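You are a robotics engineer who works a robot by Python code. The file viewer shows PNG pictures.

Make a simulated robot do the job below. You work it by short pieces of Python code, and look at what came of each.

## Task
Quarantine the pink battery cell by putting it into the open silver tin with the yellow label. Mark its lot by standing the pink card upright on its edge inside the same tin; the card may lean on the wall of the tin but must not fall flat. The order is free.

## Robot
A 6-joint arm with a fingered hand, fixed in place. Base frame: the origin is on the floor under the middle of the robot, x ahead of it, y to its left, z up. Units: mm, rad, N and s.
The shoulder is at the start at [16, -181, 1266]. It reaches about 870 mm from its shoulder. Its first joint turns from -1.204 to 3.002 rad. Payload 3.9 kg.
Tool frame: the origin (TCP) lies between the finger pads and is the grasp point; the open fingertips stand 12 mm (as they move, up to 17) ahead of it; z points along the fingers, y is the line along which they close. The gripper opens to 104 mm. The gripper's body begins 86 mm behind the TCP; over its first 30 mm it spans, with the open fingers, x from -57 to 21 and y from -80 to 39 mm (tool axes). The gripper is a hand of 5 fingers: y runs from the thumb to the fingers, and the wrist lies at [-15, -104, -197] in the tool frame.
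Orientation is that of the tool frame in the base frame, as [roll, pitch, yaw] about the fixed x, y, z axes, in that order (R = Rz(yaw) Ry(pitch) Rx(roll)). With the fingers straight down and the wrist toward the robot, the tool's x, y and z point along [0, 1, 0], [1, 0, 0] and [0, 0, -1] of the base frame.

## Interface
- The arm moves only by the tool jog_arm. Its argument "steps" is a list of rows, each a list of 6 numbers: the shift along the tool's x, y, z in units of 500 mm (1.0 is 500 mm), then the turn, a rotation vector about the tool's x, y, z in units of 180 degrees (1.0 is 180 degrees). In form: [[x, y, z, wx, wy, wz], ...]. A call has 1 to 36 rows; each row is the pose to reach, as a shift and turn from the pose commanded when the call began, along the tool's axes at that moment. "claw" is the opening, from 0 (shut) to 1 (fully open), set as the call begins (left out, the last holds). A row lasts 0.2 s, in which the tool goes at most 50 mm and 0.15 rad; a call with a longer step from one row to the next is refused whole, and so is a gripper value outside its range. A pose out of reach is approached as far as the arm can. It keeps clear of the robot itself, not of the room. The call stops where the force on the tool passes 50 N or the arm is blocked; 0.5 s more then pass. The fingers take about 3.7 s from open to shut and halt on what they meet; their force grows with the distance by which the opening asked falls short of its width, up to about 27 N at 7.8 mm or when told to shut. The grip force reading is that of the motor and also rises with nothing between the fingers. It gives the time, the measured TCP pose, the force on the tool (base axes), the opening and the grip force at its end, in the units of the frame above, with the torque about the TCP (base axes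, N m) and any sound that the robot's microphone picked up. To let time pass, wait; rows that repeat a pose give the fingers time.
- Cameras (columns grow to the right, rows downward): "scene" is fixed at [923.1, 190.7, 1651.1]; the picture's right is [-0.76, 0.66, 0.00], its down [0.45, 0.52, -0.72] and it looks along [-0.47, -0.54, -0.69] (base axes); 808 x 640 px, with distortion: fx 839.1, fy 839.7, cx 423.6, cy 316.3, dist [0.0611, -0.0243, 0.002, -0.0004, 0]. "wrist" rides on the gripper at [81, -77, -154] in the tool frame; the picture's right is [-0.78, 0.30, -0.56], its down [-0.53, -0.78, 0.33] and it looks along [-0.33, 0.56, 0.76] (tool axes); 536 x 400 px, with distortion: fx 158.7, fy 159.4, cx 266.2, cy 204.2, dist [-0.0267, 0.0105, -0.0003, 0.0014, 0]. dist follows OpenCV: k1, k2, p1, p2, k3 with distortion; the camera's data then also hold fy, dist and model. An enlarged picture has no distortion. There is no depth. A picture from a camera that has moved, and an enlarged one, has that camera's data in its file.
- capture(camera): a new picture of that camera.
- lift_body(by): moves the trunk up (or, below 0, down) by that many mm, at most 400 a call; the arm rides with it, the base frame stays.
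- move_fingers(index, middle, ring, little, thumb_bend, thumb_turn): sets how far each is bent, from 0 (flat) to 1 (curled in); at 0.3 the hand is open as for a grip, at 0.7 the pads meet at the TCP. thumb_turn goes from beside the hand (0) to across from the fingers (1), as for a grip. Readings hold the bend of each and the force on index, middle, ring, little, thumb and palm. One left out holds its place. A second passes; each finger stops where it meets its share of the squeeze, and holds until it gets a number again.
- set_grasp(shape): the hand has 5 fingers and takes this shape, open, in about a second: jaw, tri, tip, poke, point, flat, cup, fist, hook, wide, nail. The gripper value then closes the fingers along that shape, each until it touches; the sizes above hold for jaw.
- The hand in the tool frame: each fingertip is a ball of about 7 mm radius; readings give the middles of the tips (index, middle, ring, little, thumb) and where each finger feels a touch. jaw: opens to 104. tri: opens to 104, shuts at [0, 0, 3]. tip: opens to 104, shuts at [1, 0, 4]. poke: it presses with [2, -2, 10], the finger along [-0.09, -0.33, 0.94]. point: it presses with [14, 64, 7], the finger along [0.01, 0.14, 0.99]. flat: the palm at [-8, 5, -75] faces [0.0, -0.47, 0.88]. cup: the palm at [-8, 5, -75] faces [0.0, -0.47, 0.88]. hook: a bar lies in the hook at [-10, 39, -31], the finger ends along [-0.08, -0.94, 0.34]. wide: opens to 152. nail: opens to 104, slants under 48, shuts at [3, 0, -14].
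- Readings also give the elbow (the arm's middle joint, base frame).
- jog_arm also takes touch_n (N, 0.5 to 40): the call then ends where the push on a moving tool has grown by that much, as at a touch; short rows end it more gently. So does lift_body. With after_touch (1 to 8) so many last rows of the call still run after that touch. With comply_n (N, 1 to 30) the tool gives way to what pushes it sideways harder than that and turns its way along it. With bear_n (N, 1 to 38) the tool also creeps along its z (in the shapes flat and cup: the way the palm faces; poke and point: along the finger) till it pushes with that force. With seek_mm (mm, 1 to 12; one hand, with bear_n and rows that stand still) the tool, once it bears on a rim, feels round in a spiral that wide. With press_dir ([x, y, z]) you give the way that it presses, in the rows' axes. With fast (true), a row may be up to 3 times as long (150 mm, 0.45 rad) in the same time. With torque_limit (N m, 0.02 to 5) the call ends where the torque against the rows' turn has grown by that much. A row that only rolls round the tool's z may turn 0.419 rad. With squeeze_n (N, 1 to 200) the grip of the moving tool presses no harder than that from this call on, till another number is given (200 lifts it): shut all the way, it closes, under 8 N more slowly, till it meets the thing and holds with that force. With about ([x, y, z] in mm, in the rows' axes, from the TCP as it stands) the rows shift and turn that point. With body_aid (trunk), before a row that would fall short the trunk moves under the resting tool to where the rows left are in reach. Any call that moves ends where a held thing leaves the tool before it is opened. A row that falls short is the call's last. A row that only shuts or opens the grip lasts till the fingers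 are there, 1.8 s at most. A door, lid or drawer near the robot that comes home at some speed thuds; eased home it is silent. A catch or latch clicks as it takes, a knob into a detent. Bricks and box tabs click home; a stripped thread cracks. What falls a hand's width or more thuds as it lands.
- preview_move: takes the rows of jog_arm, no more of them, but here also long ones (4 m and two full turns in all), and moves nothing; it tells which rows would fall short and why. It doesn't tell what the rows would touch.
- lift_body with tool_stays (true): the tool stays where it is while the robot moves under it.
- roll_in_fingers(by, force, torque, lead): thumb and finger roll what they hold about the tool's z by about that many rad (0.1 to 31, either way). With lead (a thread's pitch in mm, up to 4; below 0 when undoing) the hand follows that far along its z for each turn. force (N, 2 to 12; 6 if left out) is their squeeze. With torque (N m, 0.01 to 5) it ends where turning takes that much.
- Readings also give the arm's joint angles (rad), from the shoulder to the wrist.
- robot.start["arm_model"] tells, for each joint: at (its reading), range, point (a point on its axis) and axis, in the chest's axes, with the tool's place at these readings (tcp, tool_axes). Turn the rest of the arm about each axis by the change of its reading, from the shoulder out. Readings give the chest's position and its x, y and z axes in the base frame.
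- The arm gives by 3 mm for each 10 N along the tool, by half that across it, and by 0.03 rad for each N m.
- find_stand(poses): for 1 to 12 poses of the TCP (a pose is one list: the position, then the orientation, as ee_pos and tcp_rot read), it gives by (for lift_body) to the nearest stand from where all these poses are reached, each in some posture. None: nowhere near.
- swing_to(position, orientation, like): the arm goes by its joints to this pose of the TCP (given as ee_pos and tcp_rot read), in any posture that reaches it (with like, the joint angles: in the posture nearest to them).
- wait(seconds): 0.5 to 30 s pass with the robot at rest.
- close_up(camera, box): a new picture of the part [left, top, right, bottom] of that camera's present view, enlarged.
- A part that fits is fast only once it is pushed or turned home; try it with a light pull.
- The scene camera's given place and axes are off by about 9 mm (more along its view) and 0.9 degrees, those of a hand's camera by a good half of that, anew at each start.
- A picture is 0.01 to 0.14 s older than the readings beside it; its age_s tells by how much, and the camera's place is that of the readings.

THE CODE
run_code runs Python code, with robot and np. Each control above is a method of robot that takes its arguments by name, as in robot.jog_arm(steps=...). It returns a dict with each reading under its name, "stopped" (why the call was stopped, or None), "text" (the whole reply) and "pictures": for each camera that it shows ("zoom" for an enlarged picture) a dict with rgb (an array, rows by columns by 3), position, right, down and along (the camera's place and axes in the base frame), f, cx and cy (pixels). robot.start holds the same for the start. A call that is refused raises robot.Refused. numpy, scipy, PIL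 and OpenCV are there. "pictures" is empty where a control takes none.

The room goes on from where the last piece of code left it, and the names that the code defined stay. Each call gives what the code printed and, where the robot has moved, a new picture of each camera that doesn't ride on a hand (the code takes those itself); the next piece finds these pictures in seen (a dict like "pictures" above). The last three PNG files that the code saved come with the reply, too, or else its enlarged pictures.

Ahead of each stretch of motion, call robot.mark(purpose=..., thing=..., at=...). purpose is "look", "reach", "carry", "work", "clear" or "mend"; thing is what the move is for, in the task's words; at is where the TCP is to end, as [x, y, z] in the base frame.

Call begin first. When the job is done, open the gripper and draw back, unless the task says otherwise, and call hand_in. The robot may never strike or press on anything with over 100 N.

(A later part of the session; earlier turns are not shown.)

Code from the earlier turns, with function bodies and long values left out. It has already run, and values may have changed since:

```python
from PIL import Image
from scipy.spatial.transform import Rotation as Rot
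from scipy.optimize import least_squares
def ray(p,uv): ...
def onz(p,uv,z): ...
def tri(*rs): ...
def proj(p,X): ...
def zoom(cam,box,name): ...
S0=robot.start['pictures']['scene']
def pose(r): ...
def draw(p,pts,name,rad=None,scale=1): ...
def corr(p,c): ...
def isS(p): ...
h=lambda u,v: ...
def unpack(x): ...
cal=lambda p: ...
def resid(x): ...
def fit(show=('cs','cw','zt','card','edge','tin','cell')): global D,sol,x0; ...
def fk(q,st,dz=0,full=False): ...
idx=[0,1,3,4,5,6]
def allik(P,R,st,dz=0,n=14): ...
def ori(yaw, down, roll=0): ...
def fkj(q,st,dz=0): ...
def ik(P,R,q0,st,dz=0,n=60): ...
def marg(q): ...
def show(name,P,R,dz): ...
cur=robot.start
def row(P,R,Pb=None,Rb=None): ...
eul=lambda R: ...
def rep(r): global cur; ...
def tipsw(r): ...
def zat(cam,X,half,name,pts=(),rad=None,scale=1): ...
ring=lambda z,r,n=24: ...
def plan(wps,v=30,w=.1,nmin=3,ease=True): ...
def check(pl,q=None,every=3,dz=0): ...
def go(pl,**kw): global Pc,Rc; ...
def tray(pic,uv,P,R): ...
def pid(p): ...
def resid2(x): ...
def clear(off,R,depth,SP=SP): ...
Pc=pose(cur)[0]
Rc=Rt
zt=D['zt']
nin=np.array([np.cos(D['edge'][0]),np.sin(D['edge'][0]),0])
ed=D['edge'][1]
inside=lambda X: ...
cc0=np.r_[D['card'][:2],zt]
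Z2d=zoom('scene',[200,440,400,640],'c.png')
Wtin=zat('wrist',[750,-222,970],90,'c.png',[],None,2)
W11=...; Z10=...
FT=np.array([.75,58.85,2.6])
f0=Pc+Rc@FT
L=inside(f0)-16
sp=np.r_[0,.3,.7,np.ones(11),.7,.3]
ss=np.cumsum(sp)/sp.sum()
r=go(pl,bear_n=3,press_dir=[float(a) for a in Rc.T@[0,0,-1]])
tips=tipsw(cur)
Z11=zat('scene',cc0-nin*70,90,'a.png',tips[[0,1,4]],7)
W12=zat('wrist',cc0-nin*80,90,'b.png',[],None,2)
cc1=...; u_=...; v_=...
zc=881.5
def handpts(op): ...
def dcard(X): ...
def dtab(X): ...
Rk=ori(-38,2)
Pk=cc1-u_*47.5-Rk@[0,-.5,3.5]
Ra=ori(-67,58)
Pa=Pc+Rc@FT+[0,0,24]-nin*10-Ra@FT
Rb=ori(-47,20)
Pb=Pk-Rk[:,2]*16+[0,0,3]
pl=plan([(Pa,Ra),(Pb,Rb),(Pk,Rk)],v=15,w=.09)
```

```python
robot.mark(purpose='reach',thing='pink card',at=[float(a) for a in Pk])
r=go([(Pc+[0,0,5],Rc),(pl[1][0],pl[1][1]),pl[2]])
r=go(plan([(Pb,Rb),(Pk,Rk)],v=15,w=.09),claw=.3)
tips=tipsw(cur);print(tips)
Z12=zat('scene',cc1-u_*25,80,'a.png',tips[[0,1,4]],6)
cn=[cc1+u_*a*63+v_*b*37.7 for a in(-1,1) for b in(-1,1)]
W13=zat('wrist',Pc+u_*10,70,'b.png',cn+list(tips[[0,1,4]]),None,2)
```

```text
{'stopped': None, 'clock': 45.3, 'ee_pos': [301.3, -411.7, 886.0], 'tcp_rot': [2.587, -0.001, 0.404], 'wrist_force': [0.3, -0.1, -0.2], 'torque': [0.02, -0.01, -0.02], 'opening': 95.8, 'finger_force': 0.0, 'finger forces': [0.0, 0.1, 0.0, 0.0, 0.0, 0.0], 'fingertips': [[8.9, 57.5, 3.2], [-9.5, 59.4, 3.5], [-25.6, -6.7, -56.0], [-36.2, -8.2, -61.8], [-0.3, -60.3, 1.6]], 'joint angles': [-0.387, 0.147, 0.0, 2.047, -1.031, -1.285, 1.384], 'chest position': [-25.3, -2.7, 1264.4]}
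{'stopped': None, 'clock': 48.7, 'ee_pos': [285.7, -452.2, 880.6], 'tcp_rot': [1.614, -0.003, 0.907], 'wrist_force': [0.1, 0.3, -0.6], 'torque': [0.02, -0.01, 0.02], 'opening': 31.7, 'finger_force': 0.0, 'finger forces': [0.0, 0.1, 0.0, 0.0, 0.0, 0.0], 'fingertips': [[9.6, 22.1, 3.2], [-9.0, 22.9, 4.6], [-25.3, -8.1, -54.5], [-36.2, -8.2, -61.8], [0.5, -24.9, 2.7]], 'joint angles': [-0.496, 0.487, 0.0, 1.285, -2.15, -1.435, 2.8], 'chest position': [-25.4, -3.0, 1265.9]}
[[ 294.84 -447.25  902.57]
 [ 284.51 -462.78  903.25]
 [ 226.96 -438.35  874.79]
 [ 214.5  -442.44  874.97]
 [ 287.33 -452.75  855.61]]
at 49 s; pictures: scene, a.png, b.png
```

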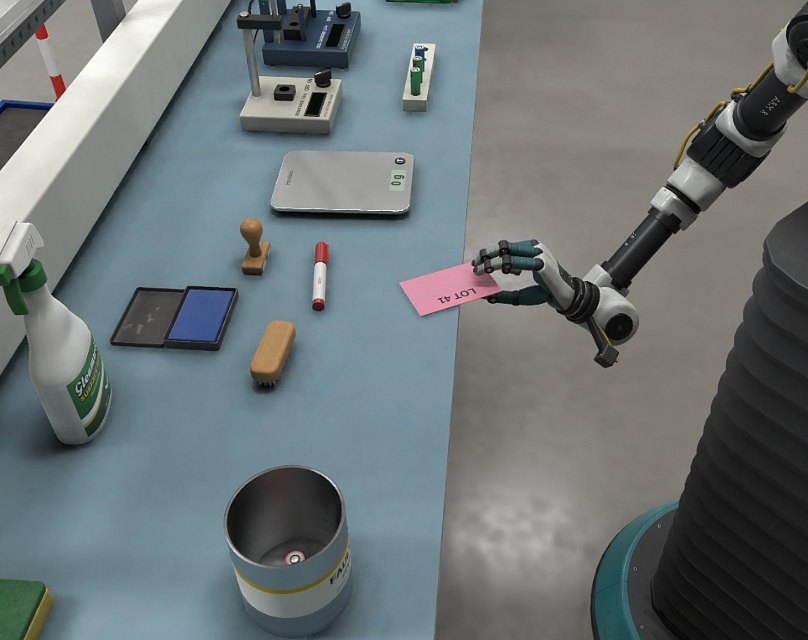

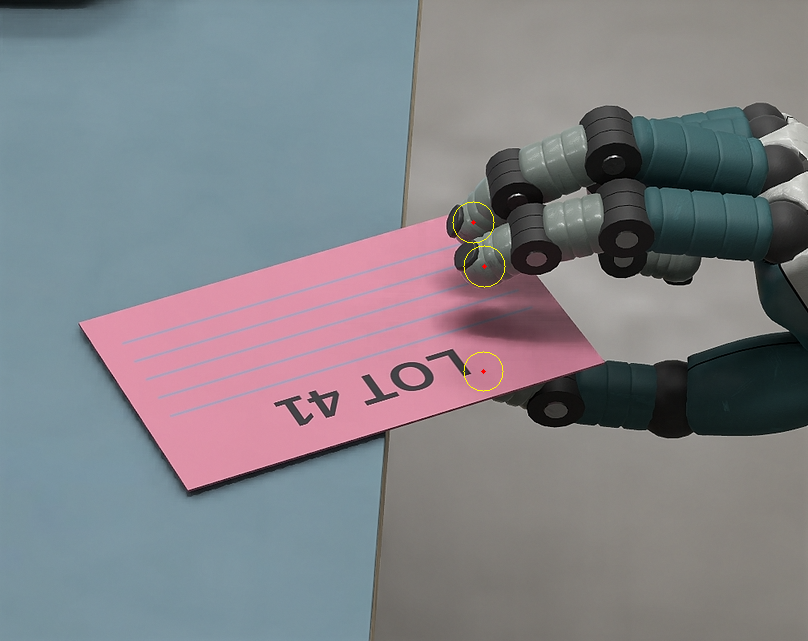

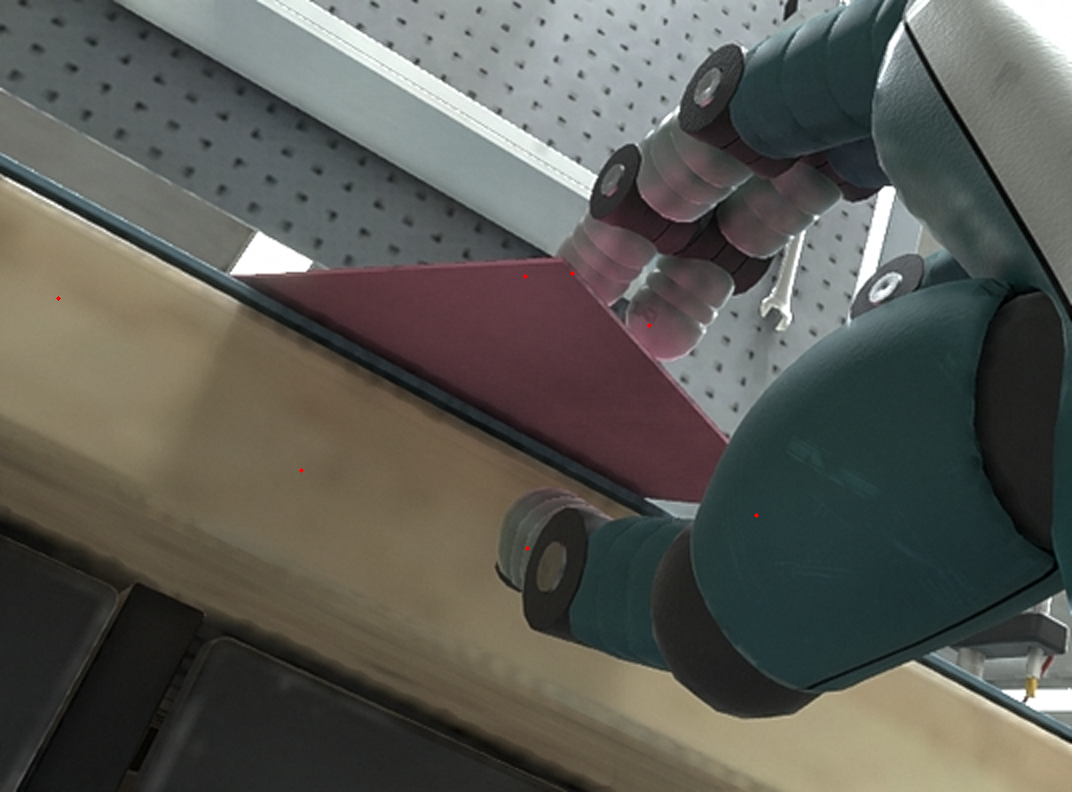

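```python
P1,R1=pose(cur)
for n,a,b in[('A',(605,361.5),(561,258)),('th pin',(554,410),(551,566)),('idx PIP',(627,240),(709,87)),('idx DIP',(535,258),(612,180))]:
    X,e=tri(ray(cal(Z12),a),ray(cal(W13),h(*b)));print(n,X,R1.T@(X-P1),e)
A_,C_,D_=[onz(cal(Z12),u,883.5) for u in[(605,361.5),(79,324),(188,490.5)]]
cc1=(A_+C_)/2;u_=(D_-A_)/np.linalg.norm(D_-A_);v_=np.array([-u_[1],u_[0],0]);print(cc1,u_,inside(cc1))
print([((t-cc1)@u_+63,(t-cc1)@v_) for t in tips[[0,1,4]]])
```

```text
A [ 279.58 -412.21  883.24] [ 27.73   1.28 -29.54] [1.1, 1.1]
th pin [ 275.38 -434.47  847.74] [  7.51 -33.67 -17.61] [1.3, 1.3]
idx PIP [ 269.42 -416.32  919.36] [ 18.35  37.16 -36.57] [1.6, 1.6]
idx DIP [ 288.01 -433.2   912.33] [ 16.49  31.23 -11.25] [1.5, 1.5]
[ 331.7 -465.3  883.5] [ 0.96 -0.28  0.  ] 14.269203458593779
[(np.float64(22.565416759350363), np.float64(7.040601242286679)), (np.float64(16.984695025707104), np.float64(-10.76246247973574)), (np.float64(16.888352060283935), np.float64(-0.33745044636992716))]
at 49 s; pictures: none, as the robot has not moved
```

```python
Pn=Pc+[0,0,3.5]-u_*1.5
r=go([(Pn,Rc)]*9,claw=0,squeeze_n=10)
print(r['touch'])
Z13=zat('scene',cc1-u_*25,80,'a.png')
W14=zat('wrist',Pc+u_*10,70,'b.png',[],None,2)
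```

```text
{'stopped': None, 'clock': 51.0, 'ee_pos': [284.9, -452.2, 885.0], 'tcp_rot': [1.616, -0.002, 0.906], 'wrist_force': [0.4, 0.8, 0.5], 'torque': [-0.04, 0.01, 0.0], 'opening': 2.7, 'finger_force': 9.9, 'finger forces': [3.2, 4.8, 0.0, 0.1, 7.5, 0.1], 'fingertips': [[7.6, 4.9, 3.1], [-9.4, 3.4, 4.0], [-24.3, -7.0, -60.9], [-36.3, -8.1, -67.4], [0.2, -9.1, 1.6]], 'joint angles': [-0.508, 0.494, 0.0, 1.306, -2.14, -1.431, 2.786], 'chest position': [-25.6, -3.0, 1265.9]}
[[9.0, 0.3, 3.1], [-7.9, -2.1, 3.5], None, None, [0.4, -3.2, 1.6]]
at 51 s; pictures: scene, a.png, b.png
```

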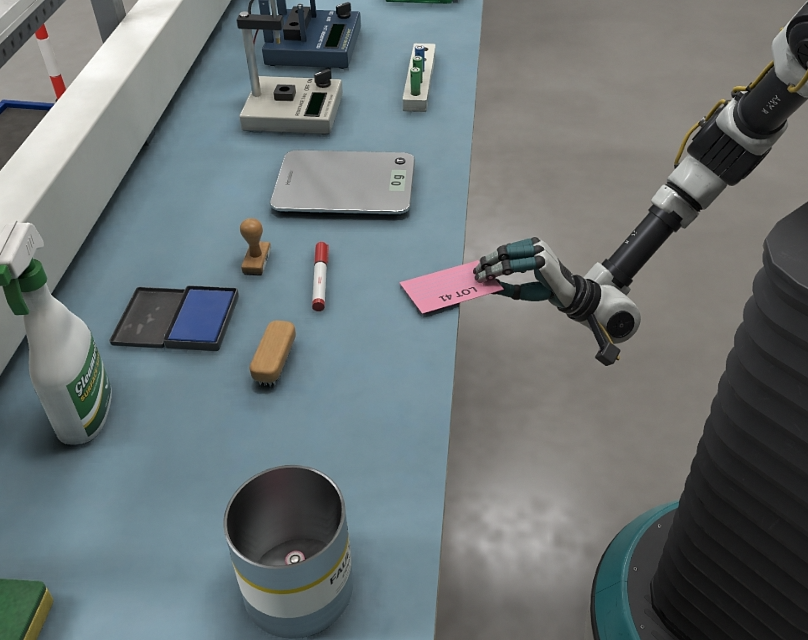

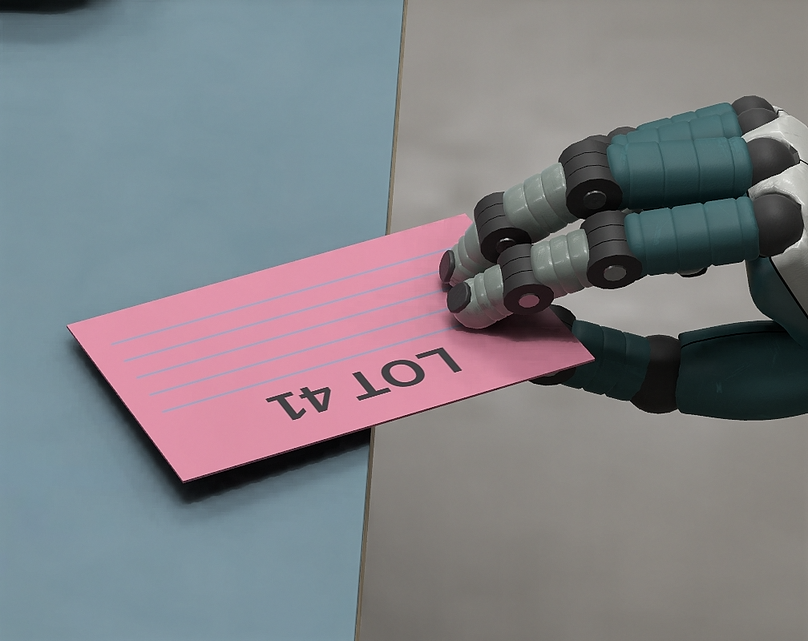

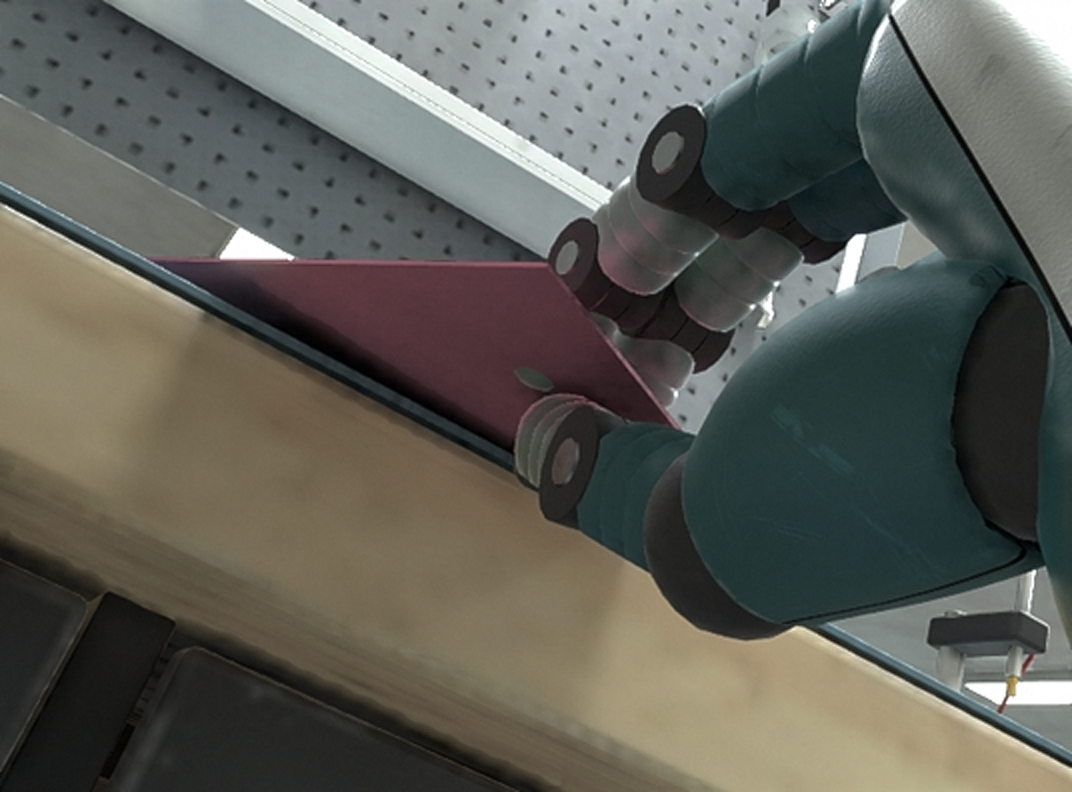

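```python
Z2e=zoom('scene',[200,440,400,640],'a.png')
def circ(pts):
    pts=np.array(pts)[:,:2];s=least_squares(lambda c:np.linalg.norm(pts-c[:2],axis=1)-c[2],[750,-223,54]);return s.x
zr=1008.1
print(circ([onz(cal(Z2d),q,zr) for q in[(158,268),(552,230),(335,412),(390,82),(215,376),(490,354),(500,122)]]))
print(circ([onz(cal(Wtin),h(*q),zr) for q in[(570,145),(402,345),(610,605),(450,199),(470,540),(720,563)]]))
cellp,e=tri(ray(cal(Z2d),(387,384)),ray(cal(Wtin),h(477,369)));print(cellp,e)
tc=np.array([751.5,-223.3,zr])
ua=np.radians(21.7);Rcard=Rot.from_euler('y',ua).as_matrix()  # card axes in tool
for psi in(0,10,20,30,40):
    R=ori(psi,86)@Rcard.T;n=np.array([np.cos(np.radians(psi)),np.sin(np.radians(psi)),0])
    for z in(1135,995):
        q,e=ik(np.r_[(tc-n*17)[:2],z],R,[1.2,0,0,.7,0,-1.2,0],cur,0,200);print(psi,z,q[idx],round(e,1),(cellp-tc)@n)
```

```text
[ 751.16 -223.38   54.66]
[ 751.45 -220.73   54.26]
[ 756.28 -209.95  952.9 ] [1.0, 1.0]
0 1135 [ 1.28 -0.13  0.75 -0.43 -1.31 -0.05] 0.0 4.782259941125631
0 995 [ 1.07 -0.13  0.69 -0.49 -1.06  0.06] 0.0 4.782259941125631
10 1135 [ 1.24 -0.1   0.86 -0.27 -1.32 -0.25] 0.0 7.028330707702588
10 995 [ 1.02 -0.09  0.82 -0.31 -1.06 -0.19] 0.3 7.028330707702588
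20 1135 [ 1.22 -0.05  0.93 -0.11 -1.34 -0.44] 0.0 9.060849202232944
20 995 [ 1.01 -0.05  0.89 -0.12 -1.08 -0.42] 0.2 9.060849202232944
30 1135 [ 1.23 -0.01  0.95  0.07 -1.36 -0.62] 0.0 10.81805837876438
30 995 [ 1.01 -0.01  0.91  0.07 -1.11 -0.64] 0.0 10.81805837876438
40 1135 [ 1.25  0.04  0.92  0.24 -1.39 -0.8 ] 0.1 12.246566325658735
40 995 [ 1.04  0.04  0.89  0.26 -1.14 -0.86] 0.1 12.246566325658735
at 51 s; pictures: a.png
```

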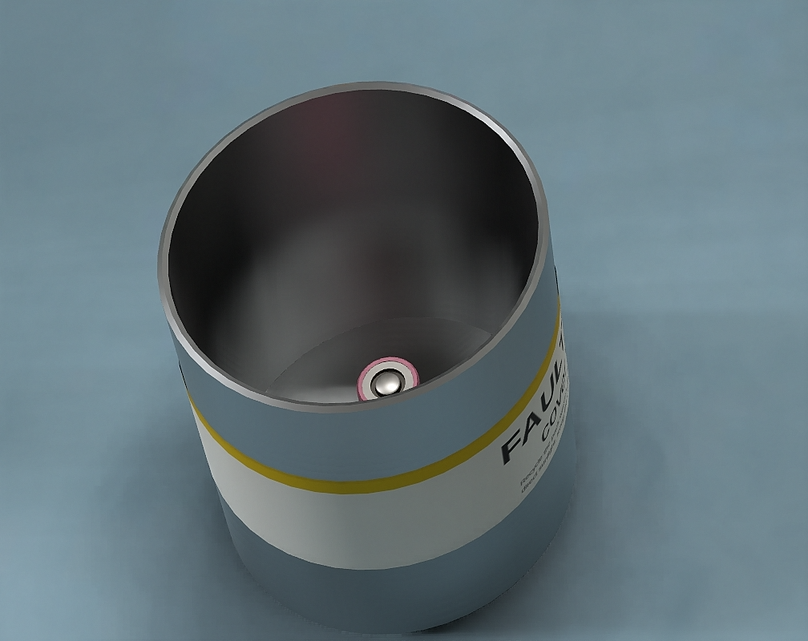

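```python
psi=20;n=np.array([np.cos(np.radians(psi)),np.sin(np.radians(psi)),0]);tc=np.array([751.3,-222.2,zr])
Re=ori(psi,87)@Rcard.T;Pe=np.r_[(tc-n*17)[:2],1140]
CT=np.array([[0,-2,2.5]])+np.array([[b*37.7,0,a] for a in(-16,110) for b in(-1,1)])@Rcard.T
pl=plan([(Pc+[4,4,40],ori(-40,5)),([400,-385,1020],ori(-45,38)),([560,-295,1115],ori(-18,70)@Rot.from_euler('y',-8,degrees=True).as_matrix()),([670,-250,1146],ori(5,83)@Rot.from_euler('y',-17,degrees=True).as_matrix()),(Pe,Re)],v=24,w=.085)
check(pl,every=2);print(len(pl))
print([(round((P+CT@R.T)[:,2].min()),round(np.linalg.norm((P+CT@R.T)[:,:2]-tc[:2],axis=1).min())) for P,R in pl])
print(robot.preview_move(steps=[row(*a) for a in pl])['text'])
```

```text
0 [ 284.62 -451.83  894.52] [-0.52  0.51  1.34 -2.11 -1.42  2.77] dq 0.03 e 0.3
2 [ 290.26 -446.79  932.47] [-0.62  0.57  1.57 -1.96 -1.34  2.58] dq 0.13 e 0.0
4 [ 313.19 -432.86  963.43] [-0.66  0.59  1.82 -1.74 -1.19  2.3 ] dq 0.15 e 0.0
6 [ 350.07 -412.49  989.25] [-0.56  0.51  2.   -1.49 -1.03  1.93] dq 0.21 e 0.1
8 [ 389.58 -390.83 1013.  ] [-0.35  0.3   2.12 -1.2  -0.94  1.4 ] dq 0.28 e 0.2
10 [ 424.41 -370.89 1037.26] [-0.14  0.15  2.2  -0.92 -0.98  0.88] dq 0.25 e 0.1
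12 [ 459.95 -349.8  1061.49] [ 0.09  0.05  2.22 -0.69 -1.13  0.47] dq 0.18 e 0.1
14 [ 496.59 -328.4  1084.22] [ 0.31 -0.01  2.17 -0.55 -1.34  0.24] dq 0.11 e 0.0
16 [ 534.18 -307.83 1104.02] [ 0.52 -0.02  2.04 -0.46 -1.51  0.12] dq 0.10 e 0.0
18 [ 572.68 -289.14 1119.9 ] [ 0.7  -0.03  1.87 -0.38 -1.6   0.03] dq 0.09 e 0.0
20 [ 613.07 -271.88 1134.98] [ 0.85 -0.05  1.68 -0.31 -1.61 -0.08] dq 0.10 e 0.0
22 [ 654.04 -255.91 1144.94] [ 0.99 -0.05  1.44 -0.25 -1.59 -0.19] dq 0.12 e 0.0
24 [ 694.   -241.48 1145.49] [ 1.11 -0.06  1.2  -0.19 -1.5  -0.3 ] dq 0.11 e 0.0
26 [ 728.47 -230.15 1141.49] [ 1.22 -0.06  0.96 -0.12 -1.38 -0.42] dq 0.11 e 0.0
27 [ 735.33 -228.01 1140.  ] [ 1.25 -0.06  0.9  -0.11 -1.35 -0.44] dq 0.06 e 0.3
28
[(887, 416), (903, 414), (916, 411), (923, 401), (928, 386), (932, 368), (936, 347), (939, 326), (943, 305), (948, 287), (955, 267), (962, 248), (969, 229), (976, 211), (983, 194), (990, 178), (996, 162), (1001, 148), (1007, 135), (1014, 121), (1021, 109), (1027, 96), (1030, 85), (1032, 74), (1032, 61), (1031, 50), (1029, 42), (1028, 39)]
every row is in reach
fingertips at the last pose, as now bent (base frame): [[739.0, -222.0, 1133.0], [744.0, -238.0, 1138.0], [727.0, -235.0, 1204.0], [729.0, -243.0, 1213.0], [729.0, -234.0, 1136.0]]
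at 51 s; pictures: scene
```

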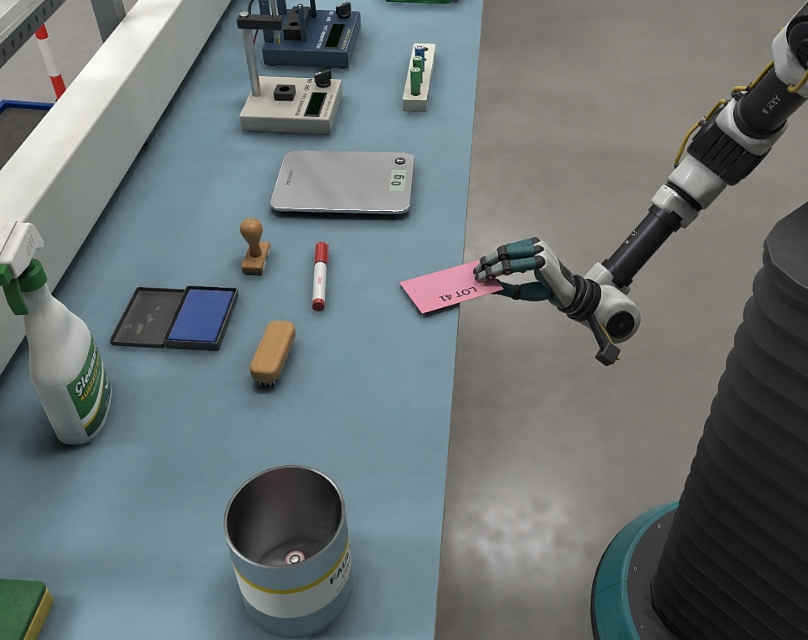

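```python
robot.mark(purpose='carry',thing='pink card',at=[735,-228,998])
r=go(pl);print(r['touch'])
P1,R1=pose(cur);cn=P1+CT@R1.T
Z14=zat('scene',Pc+[0,0,-70],140,'a.png',cn)
W15=zat('wrist',Pc+[0,0,-45],70,'b.png',cn,None,2)
```

```text
{'stopped': None, 'clock': 57.7, 'ee_pos': [737.6, -231.2, 1138.4], 'tcp_rot': [3.086, 0.371, 1.896], 'wrist_force': [-0.5, 0.0, 0.0], 'torque': [-0.02, 0.02, -0.01], 'opening': 0.3, 'finger_force': 10.4, 'finger forces': [3.2, 5.0, 0.0, 0.0, 8.2, 0.0], 'fingertips': [[7.8, 5.7, 4.2], [-9.3, 2.3, 3.7], [-24.8, -3.8, -65.8], [-36.3, -5.6, -72.0], [0.4, -7.2, 2.1]], 'joint angles': [1.246, -0.056, 0.0, 0.915, -0.11, -1.365, -0.438], 'chest position': [-20.9, -3.2, 1264.9]}
[[9.1, 0.7, 2.5], [-7.1, -1.3, 2.8], None, None, [-1.2, -2.9, 2.6]]
at 58 s; pictures: scene, a.png, b.png
```

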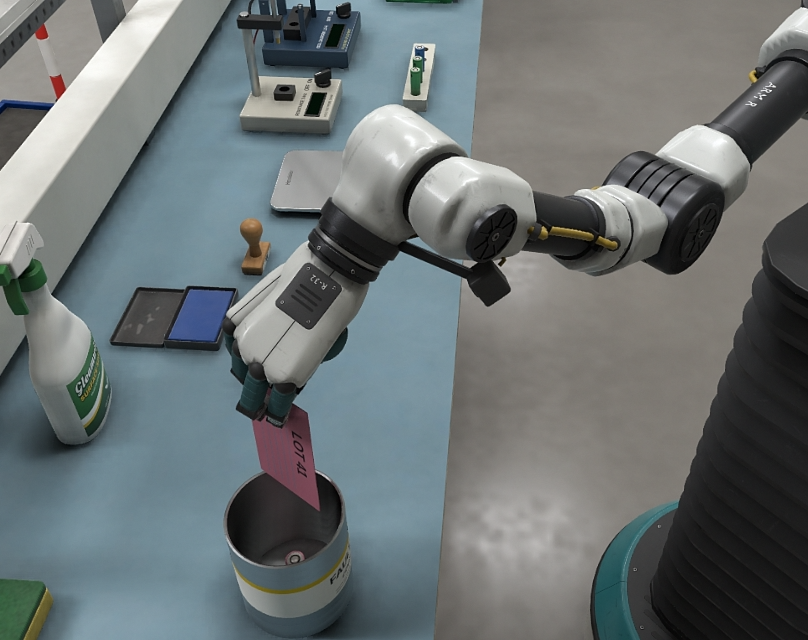

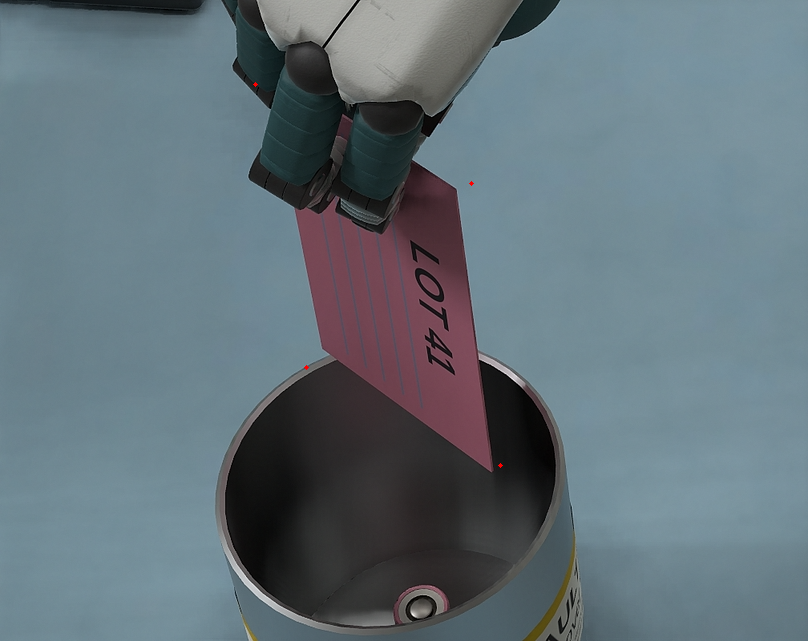

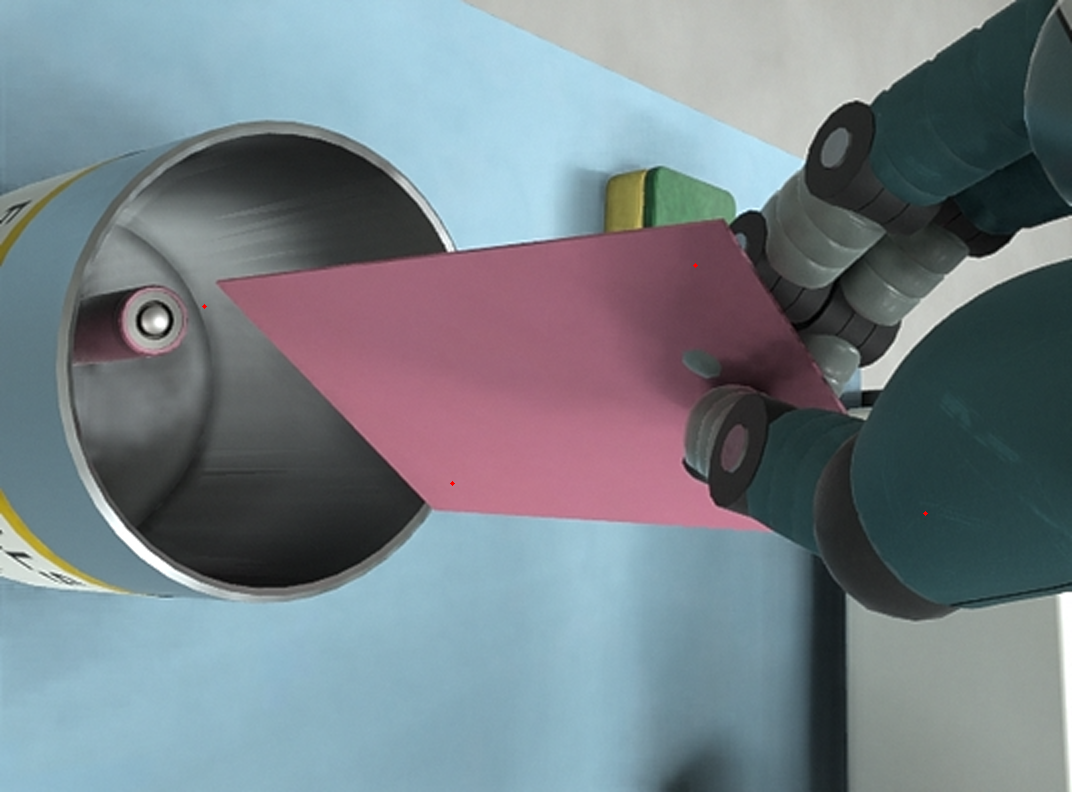

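```python
K={}
for nm,a,b in[('A',(457,189),(724,220)),('D',(492,471),(217,281)),('C',(323,349),(433,510)),('cell',(421,607),(154,320))]:
    K[nm],e=tri(ray(cal(Z14),a),ray(cal(W15),h(*b)));print(nm,K[nm],e)
print(circ([onz(cal(W15),h(*q),zr) for q in[(270,121),(57,360),(262,601),(120,197),(400,170),(120,541),(390,553)]]))
a_=K['D']-K['A'];b_=K['D']-K['C'];print(np.linalg.norm(a_),np.linalg.norm(b_),a_/np.linalg.norm(a_),b_/np.linalg.norm(b_))
a_/=np.linalg.norm(a_);b_-=a_*(a_@b_);b_/=np.linalg.norm(b_);Rw=np.stack([b_,np.cross(a_,b_),a_],1);print('normal yaw',np.degrees(np.arctan2(Rw[1,1],Rw[0,1])),Rw[:,1])
Rct=R1.T@Rw;foot=R1.T@((K['C']+K['D'])/2-P1);print(foot)
CT=np.array([R1.T@(X-P1) for X in(K['A'],K['A']+K['C']-K['D'],K['C'],K['D'])])
def tinclear(X):
    g=51.5-np.linalg.norm(X[:,:2]-tc[:2],axis=1);hh=X[:,2]-zr
    return np.where(hh>0,np.hypot(np.maximum(g,0),hh),g)
for psi,ft,tilt in[(10,13,3),(10,11,4),(10,12,4),(15,10,4),(15,10,5)]:
    n=np.array([np.cos(np.radians(psi)),np.sin(np.radians(psi)),0])
    R=ori(psi,90-tilt)@Rct.T;P=np.r_[(tc-n*ft)[:2],887.5]-R@foot
    print(psi,ft,tilt,P,tinclear(P+CT@R.T),'cell',(K['cell']-tc)@n-9+ft,[{k:round(tinclear(P+X@R.T).min(),1) for k,X in handpts(op).items()} for op in(-5,12)])
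```

```text
A [ 728.48 -194.82 1156.03] [0.4, 0.4]
D [ 732.4  -191.89 1029.41] [0.7, 0.7]
C [ 746.13 -266.95 1026.12] [0.6, 0.6]
cell [ 755.46 -210.83  952.43] [0.9, 0.9]
[ 751.09 -222.47   54.48]
126.70882023377585 76.38170929049335 [ 0.03  0.02 -1.  ] [-0.18  0.98  0.04]
normal yaw 10.279897869943158 [0.98 0.18 0.03]
[ 41.19  -3.56 102.65]
10 13 3 [ 734.55 -224.69  998.09] [11.    9.92 11.19 11.15] cell 10.07419634022431 [{'idx': np.float64(31.6), 'mid': np.float64(36.4), 'th': np.float64(11.8), 'ring': np.float64(47.6), 'lit': np.float64(54.5)}, {'idx': np.float64(31.5), 'mid': np.float64(40.9), 'th': np.float64(8.1), 'ring': np.float64(47.6), 'lit': np.float64(54.5)}]
10 11 4 [ 734.62 -224.68  998.  ] [10.83  9.77 11.79 11.75] cell 8.07419634022431 [{'idx': np.float64(31.6), 'mid': np.float64(36.5), 'th': np.float64(11.4), 'ring': np.float64(47.0), 'lit': np.float64(54.1)}, {'idx': np.float64(31.6), 'mid': np.float64(41.5), 'th': np.float64(7.6), 'ring': np.float64(47.0), 'lit': np.float64(54.1)}]
10 12 4 [ 733.64 -224.85  998.  ] [10.47  9.37 11.5  11.46] cell 9.07419634022431 [{'idx': np.float64(31.4), 'mid': np.float64(35.7), 'th': np.float64(10.6), 'ring': np.float64(46.5), 'lit': np.float64(53.7)}, {'idx': np.float64(31.6), 'mid': np.float64(42.3), 'th': np.float64(6.9), 'ring': np.float64(46.5), 'lit': np.float64(53.7)}]
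15 10 4 [ 735.87 -225.87  998.  ] [11.19 10.17 12.05 12.02] cell 7.964348085678297 [{'idx': np.float64(31.7), 'mid': np.float64(37.3), 'th': np.float64(12.3), 'ring': np.float64(47.6), 'lit': np.float64(54.4)}, {'idx': np.float64(31.5), 'mid': np.float64(40.6), 'th': np.float64(8.3), 'ring': np.float64(47.6), 'lit': np.float64(54.4)}]
15 10 5 [ 734.01 -226.37  997.88] [10.27  9.2  12.06 12.01] cell 7.964348085678297 [{'idx': np.float64(31.4), 'mid': np.float64(35.8), 'th': np.float64(10.1), 'ring': np.float64(45.9), 'lit': np.float64(53.3)}, {'idx': np.float64(31.6), 'mid': np.float64(42.9), 'th': np.float64(6.3), 'ring': np.float64(45.9), 'lit': np.float64(53.3)}]
at 58 s; pictures: none, as the robot has not moved
```

```python
psi,ft,tilt=13,10,4
n=np.array([np.cos(np.radians(psi)),np.sin(np.radians(psi)),0])
Rf=ori(psi,90-tilt)@Rct.T;Pf=np.r_[(tc-n*ft)[:2],887.5]-Rf@foot;print(Pf)
Pc=(Pc+P1)/2;Rc=R1
r=go(plan([(Pf-n*1.5+[0,0,118],Rf),(Pf-n*1+[0,0,12],Rf)],v=15))
Z15=zat('scene',Pc+[0,0,-10],110,'a.png')
W16=zat('wrist',Pc+[0,0,-10],100,'b.png',[],None,2)
```

```text
[ 735.75 -225.33  998.  ]
{'stopped': None, 'clock': 60.2, 'ee_pos': [734.0, -225.7, 1007.2], 'tcp_rot': [3.048, 0.388, 1.933], 'wrist_force': [-0.7, 0.4, -0.2], 'torque': [0.03, 0.01, -0.02], 'opening': 0.3, 'finger_force': 9.8, 'finger forces': [3.3, 5.0, 0.0, 0.0, 8.2, 0.0], 'fingertips': [[7.8, 5.7, 4.2], [-9.3, 2.3, 3.7], [-24.8, -3.8, -65.8], [-36.3, -5.6, -72.0], [0.4, -7.2, 2.1]], 'joint angles': [0.983, -0.058, 0.0, 0.988, -0.089, -1.131, -0.48], 'chest position': [-21.1, -3.2, 1264.9]}
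at 60 s; pictures: scene, a.png, b.png
```

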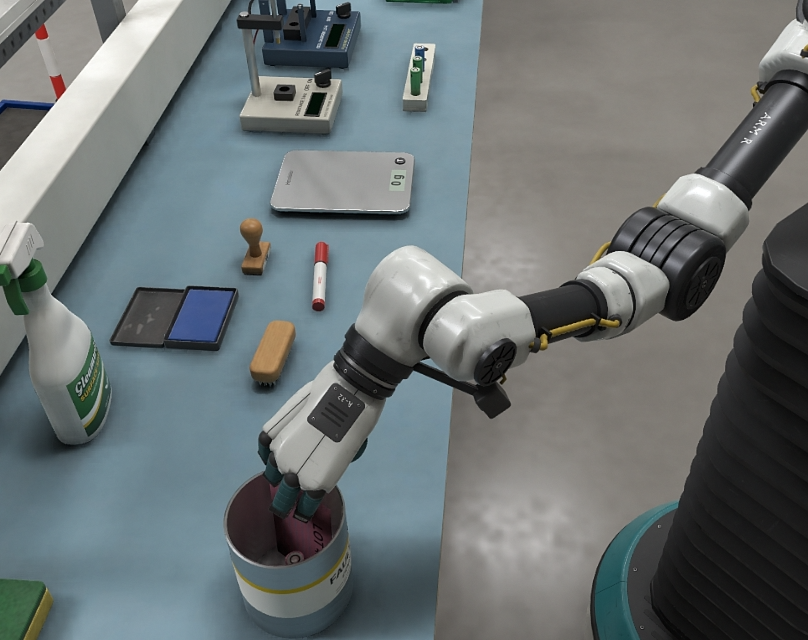

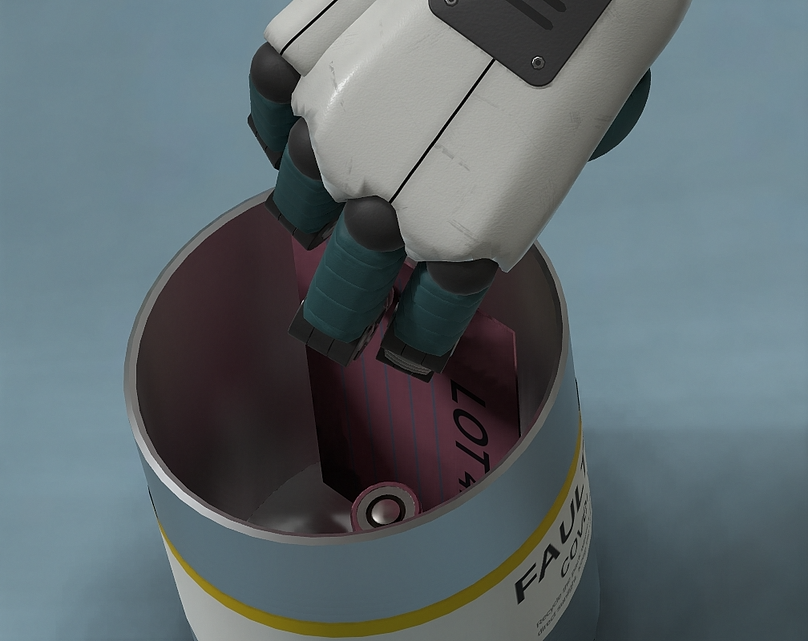

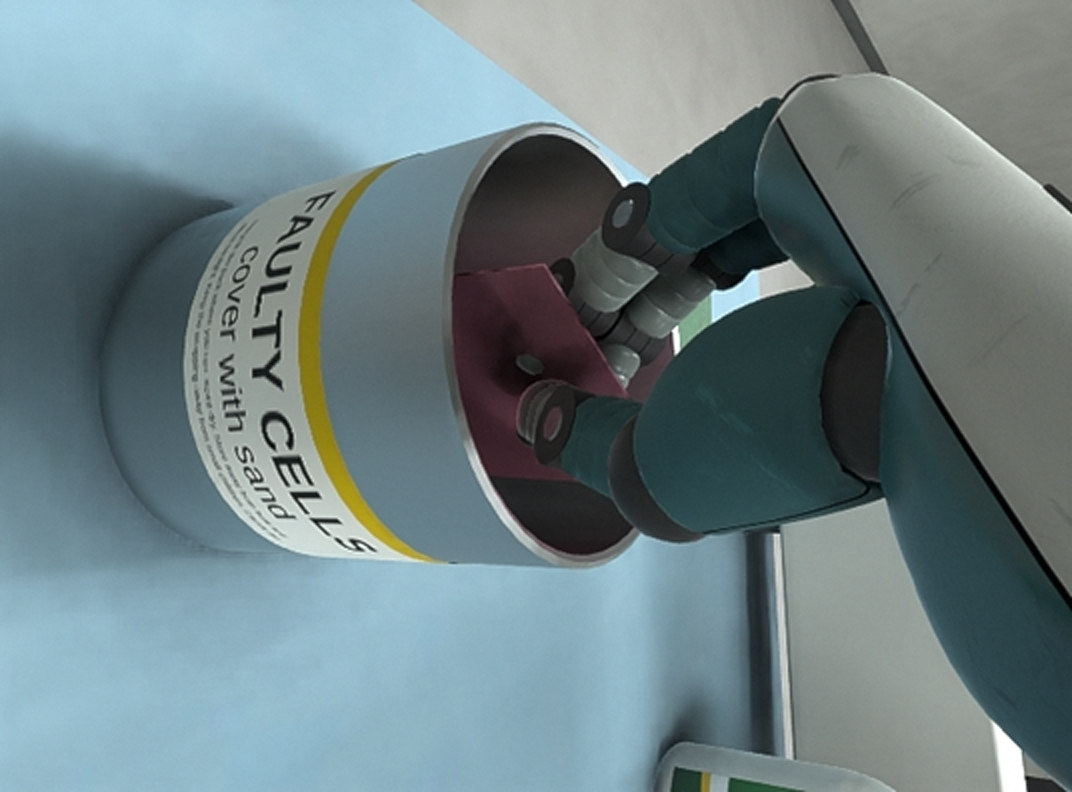

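```python
Pc=pose(cur)[0]
r=go([(Pc+n*min(1.5,dz/3)+[0,0,-dz],Rc) for dz in(3,5.5,7.5,9,10.5,12)],touch_n=1.5);print(r['touch'])
Z15=zat('scene',Pc+[0,0,-10],110,'a.png')
W16=zat('wrist',Pc+[0,0,-10],100,'b.png',[],None,2)
```

```text
{'stopped': None, 'clock': 62.0, 'ee_pos': [735.4, -226.7, 996.6], 'tcp_rot': [3.048, 0.388, 1.933], 'wrist_force': [0.0, -0.5, -0.9], 'torque': [0.02, 0.0, -0.02], 'opening': 0.3, 'finger_force': 9.9, 'finger forces': [3.1, 5.0, 0.1, 0.0, 8.1, 0.1], 'fingertips': [[7.8, 5.7, 4.2], [-9.3, 2.3, 3.7], [-24.8, -3.8, -65.8], [-36.3, -5.6, -72.0], [0.4, -7.2, 2.1]], 'joint angles': [0.976, -0.056, 0.0, 0.965, -0.089, -1.101, -0.48], 'chest position': [-21.2, -3.2, 1264.9]}
[[8.6, 1.1, 2.7], [-8.4, -1.5, 3.2], None, None, [-0.6, -2.2, 3.2]]
at 62 s; pictures: scene, a.png, b.png
```

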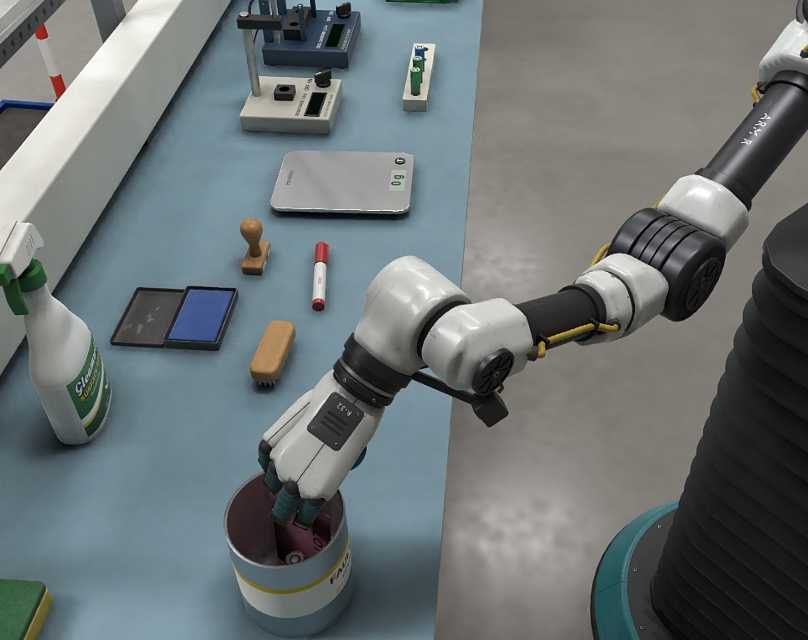

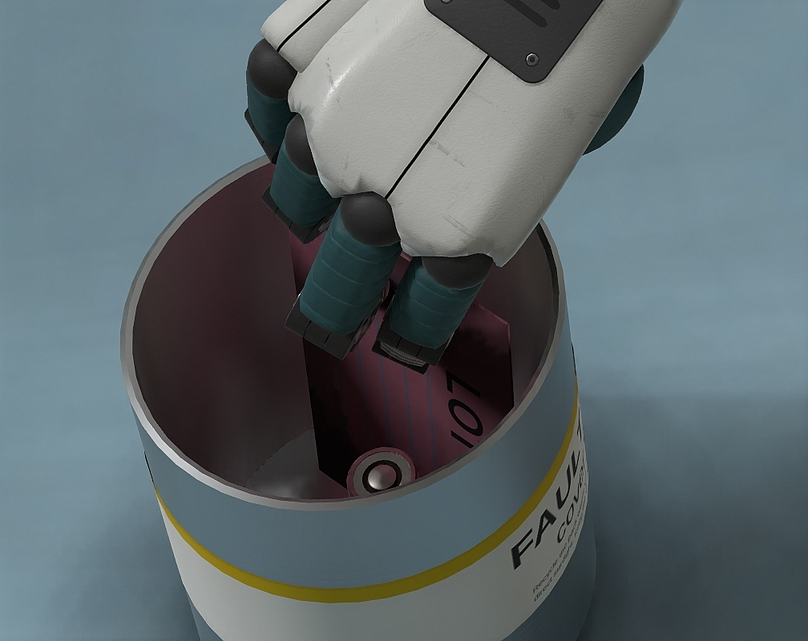

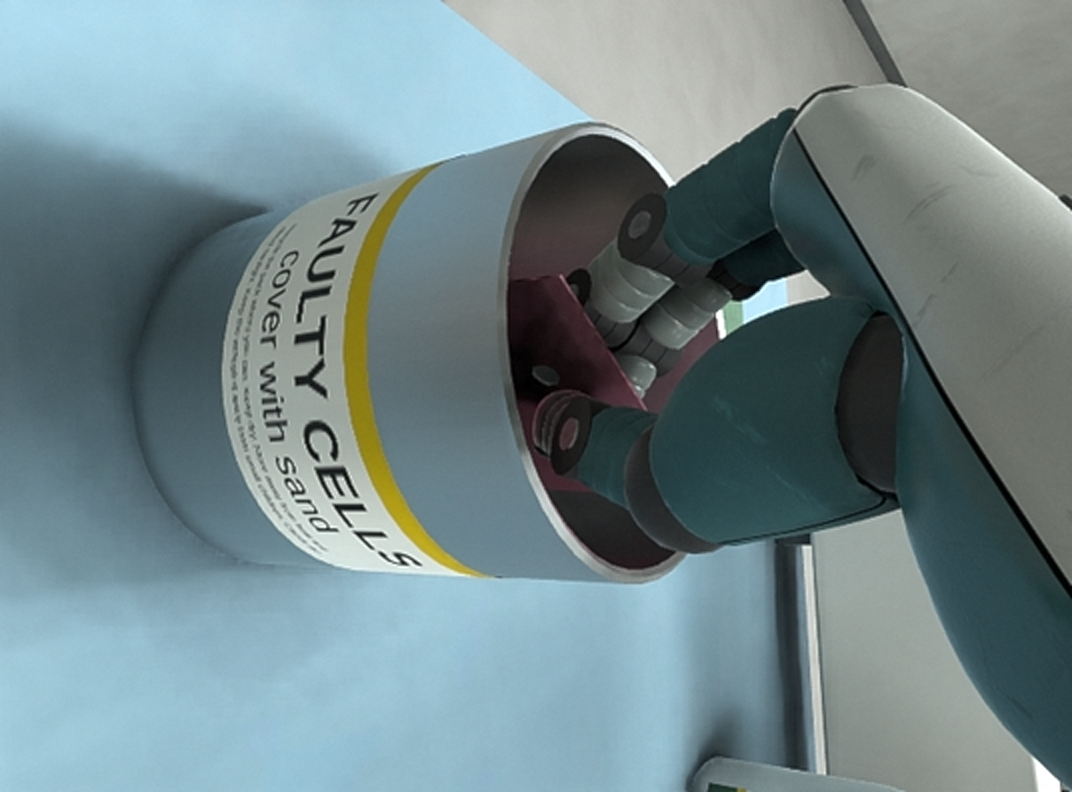

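```python
robot.mark(purpose='clear',thing='pink card',at=[620,-260,1130])
r=go([(Pc,Rc)]*4+[(Pc+[0,0,dz],Rc) for dz in(3,8,14,21,29,38,48)],claw=.135)
Z17=zoom('scene',[200,440,400,640],'a.png')
W17=zat('wrist',Pc+[0,0,-40],100,'b.png',[],None,2)
```

```text
{'stopped': None, 'clock': 65.3, 'ee_pos': [736.8, -225.8, 1045.6], 'tcp_rot': [3.048, 0.388, 1.935], 'wrist_force': [0.1, -0.2, 0.0], 'torque': [0.01, -0.03, -0.02], 'opening': 15.4, 'finger_force': 0.1, 'finger forces': [0.0, 0.0, 0.1, 0.0, 0.0, 0.0], 'fingertips': [[9.7, 14.2, 4.6], [-9.8, 13.9, 4.3], [-25.1, -6.6, -54.7], [-36.4, -7.0, -61.7], [0.5, -15.1, 3.1]], 'joint angles': [1.044, -0.056, 0.0, 1.0, -0.084, -1.204, -0.485], 'chest position': [-21.1, -3.2, 1264.9]}
at 65 s; pictures: scene, a.png, b.png
```

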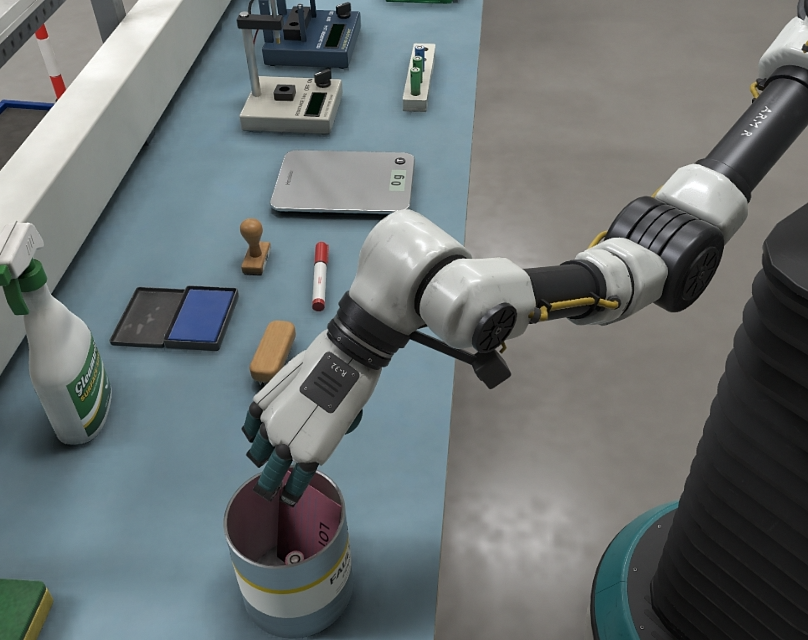

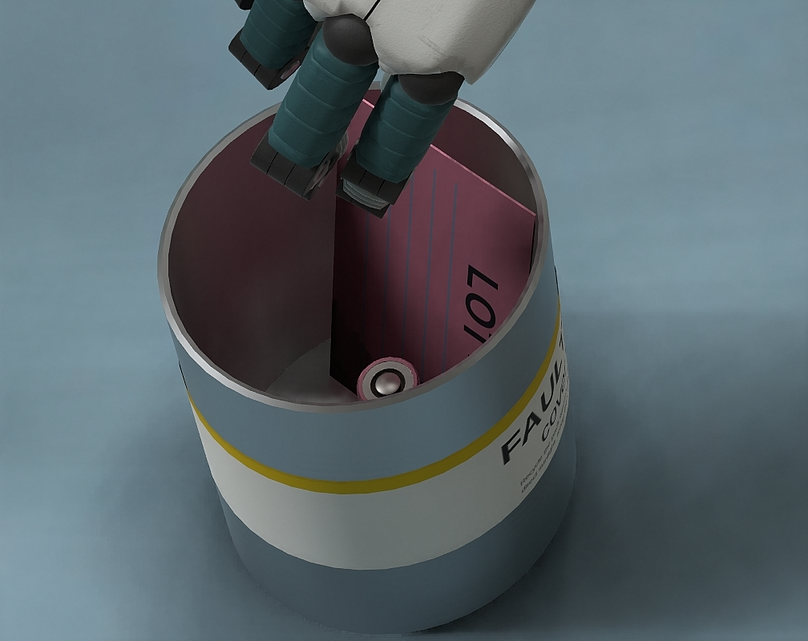

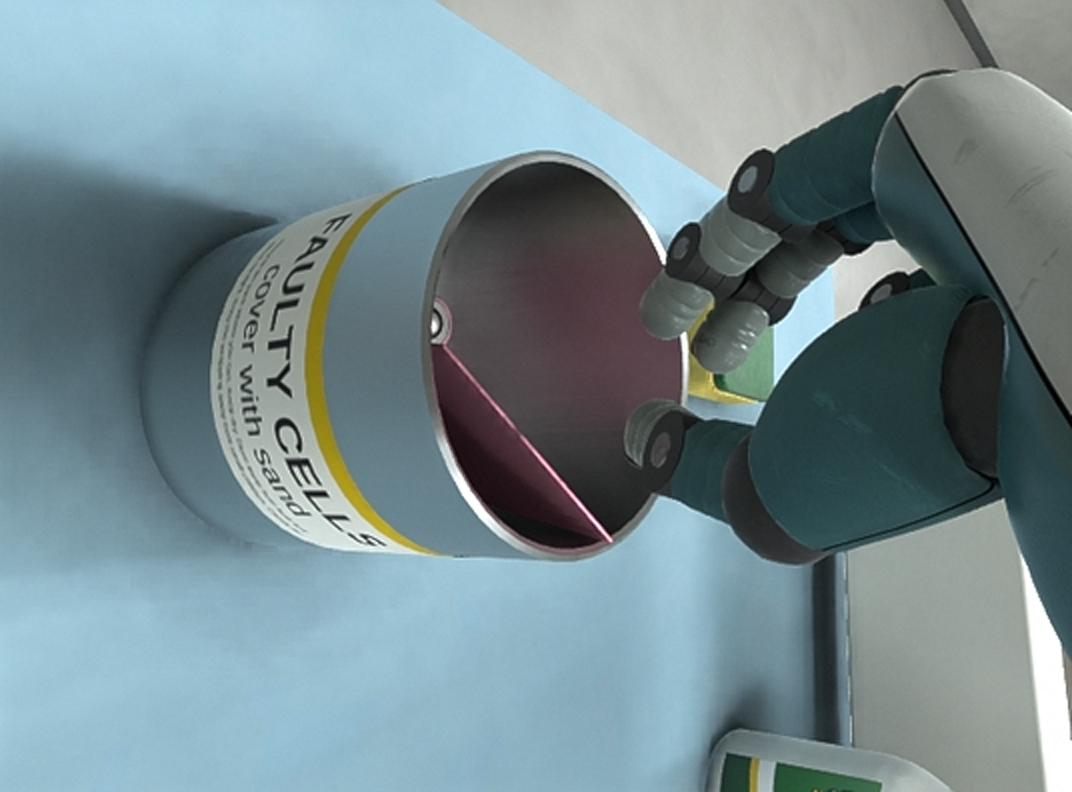

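```python
pl=plan([(Pc+[-15,-3,40],Rc),([620,-260,1130],ori(8,84)@Rot.from_euler('y',-10,degrees=True).as_matrix())],v=22);check(pl)
r=go(pl,claw=1)
Z18=zoom('scene',[200,440,400,640],'a.png')
W18=zat('wrist',tc+[0,0,-30],55,'b.png',[],None,2)
S1=robot.capture(camera='scene')['pictures']['scene']
a=S0['rgb'].astype(float).mean(2);b=S1['rgb'].astype(float).mean(2)
Image.fromarray(np.clip(np.dstack([a,b,b])*1.3,0,255).astype('uint8')).save('c.png')
At,e=tri(ray(cal(Z17),(536,216)),ray(cal(W17),h(441,343)));Cb=onz(cal(Z17),(330,372),887)
print(At,e,Cb,'lean',np.degrees(np.arctan2((Cb-At)@n,At[2]-887)))
```

```text
0 [ 733.88 -225.54 1050.48] [ 1.04 -0.06  1.02 -0.09 -1.22 -0.48] dq 0.02 e 0.1
3 [ 711.47 -230.57 1093.31] [ 1.04 -0.05  1.18 -0.08 -1.39 -0.45] dq 0.06 e 0.0
6 [ 665.48 -244.76 1121.93] [ 0.99 -0.01  1.41 -0.05 -1.6  -0.32] dq 0.09 e 0.0
9 [ 620. -260. 1130.] [ 0.92  0.04  1.62  0.   -1.76 -0.21] dq 0.04 e 0.1
{'stopped': None, 'clock': 67.9, 'ee_pos': [621.7, -260.1, 1132.0], 'tcp_rot': [3.038, 0.171, 1.693], 'wrist_force': [0.2, -0.6, -0.3], 'torque': [-0.01, -0.02, -0.02], 'opening': 97.5, 'finger_force': 0.1, 'finger forces': [0.0, 0.1, 0.1, 0.0, 0.0, 0.0], 'fingertips': [[8.6, 57.7, 3.1], [-8.3, 59.2, 4.6], [-25.1, -6.6, -54.7], [-36.4, -7.0, -61.7], [-0.2, -60.5, 0.8]], 'joint angles': [0.935, 0.035, 0.0, 1.613, -0.007, -1.759, -0.215], 'chest position': [-22.1, -1.8, 1265.9]}
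[ 709.19 -193.28 1010.69] [1.5, 1.5] [ 751.19 -264.06  887.  ] lean 11.42561825489751
at 69 s; pictures: scene, a.png, b.png, c.png
```

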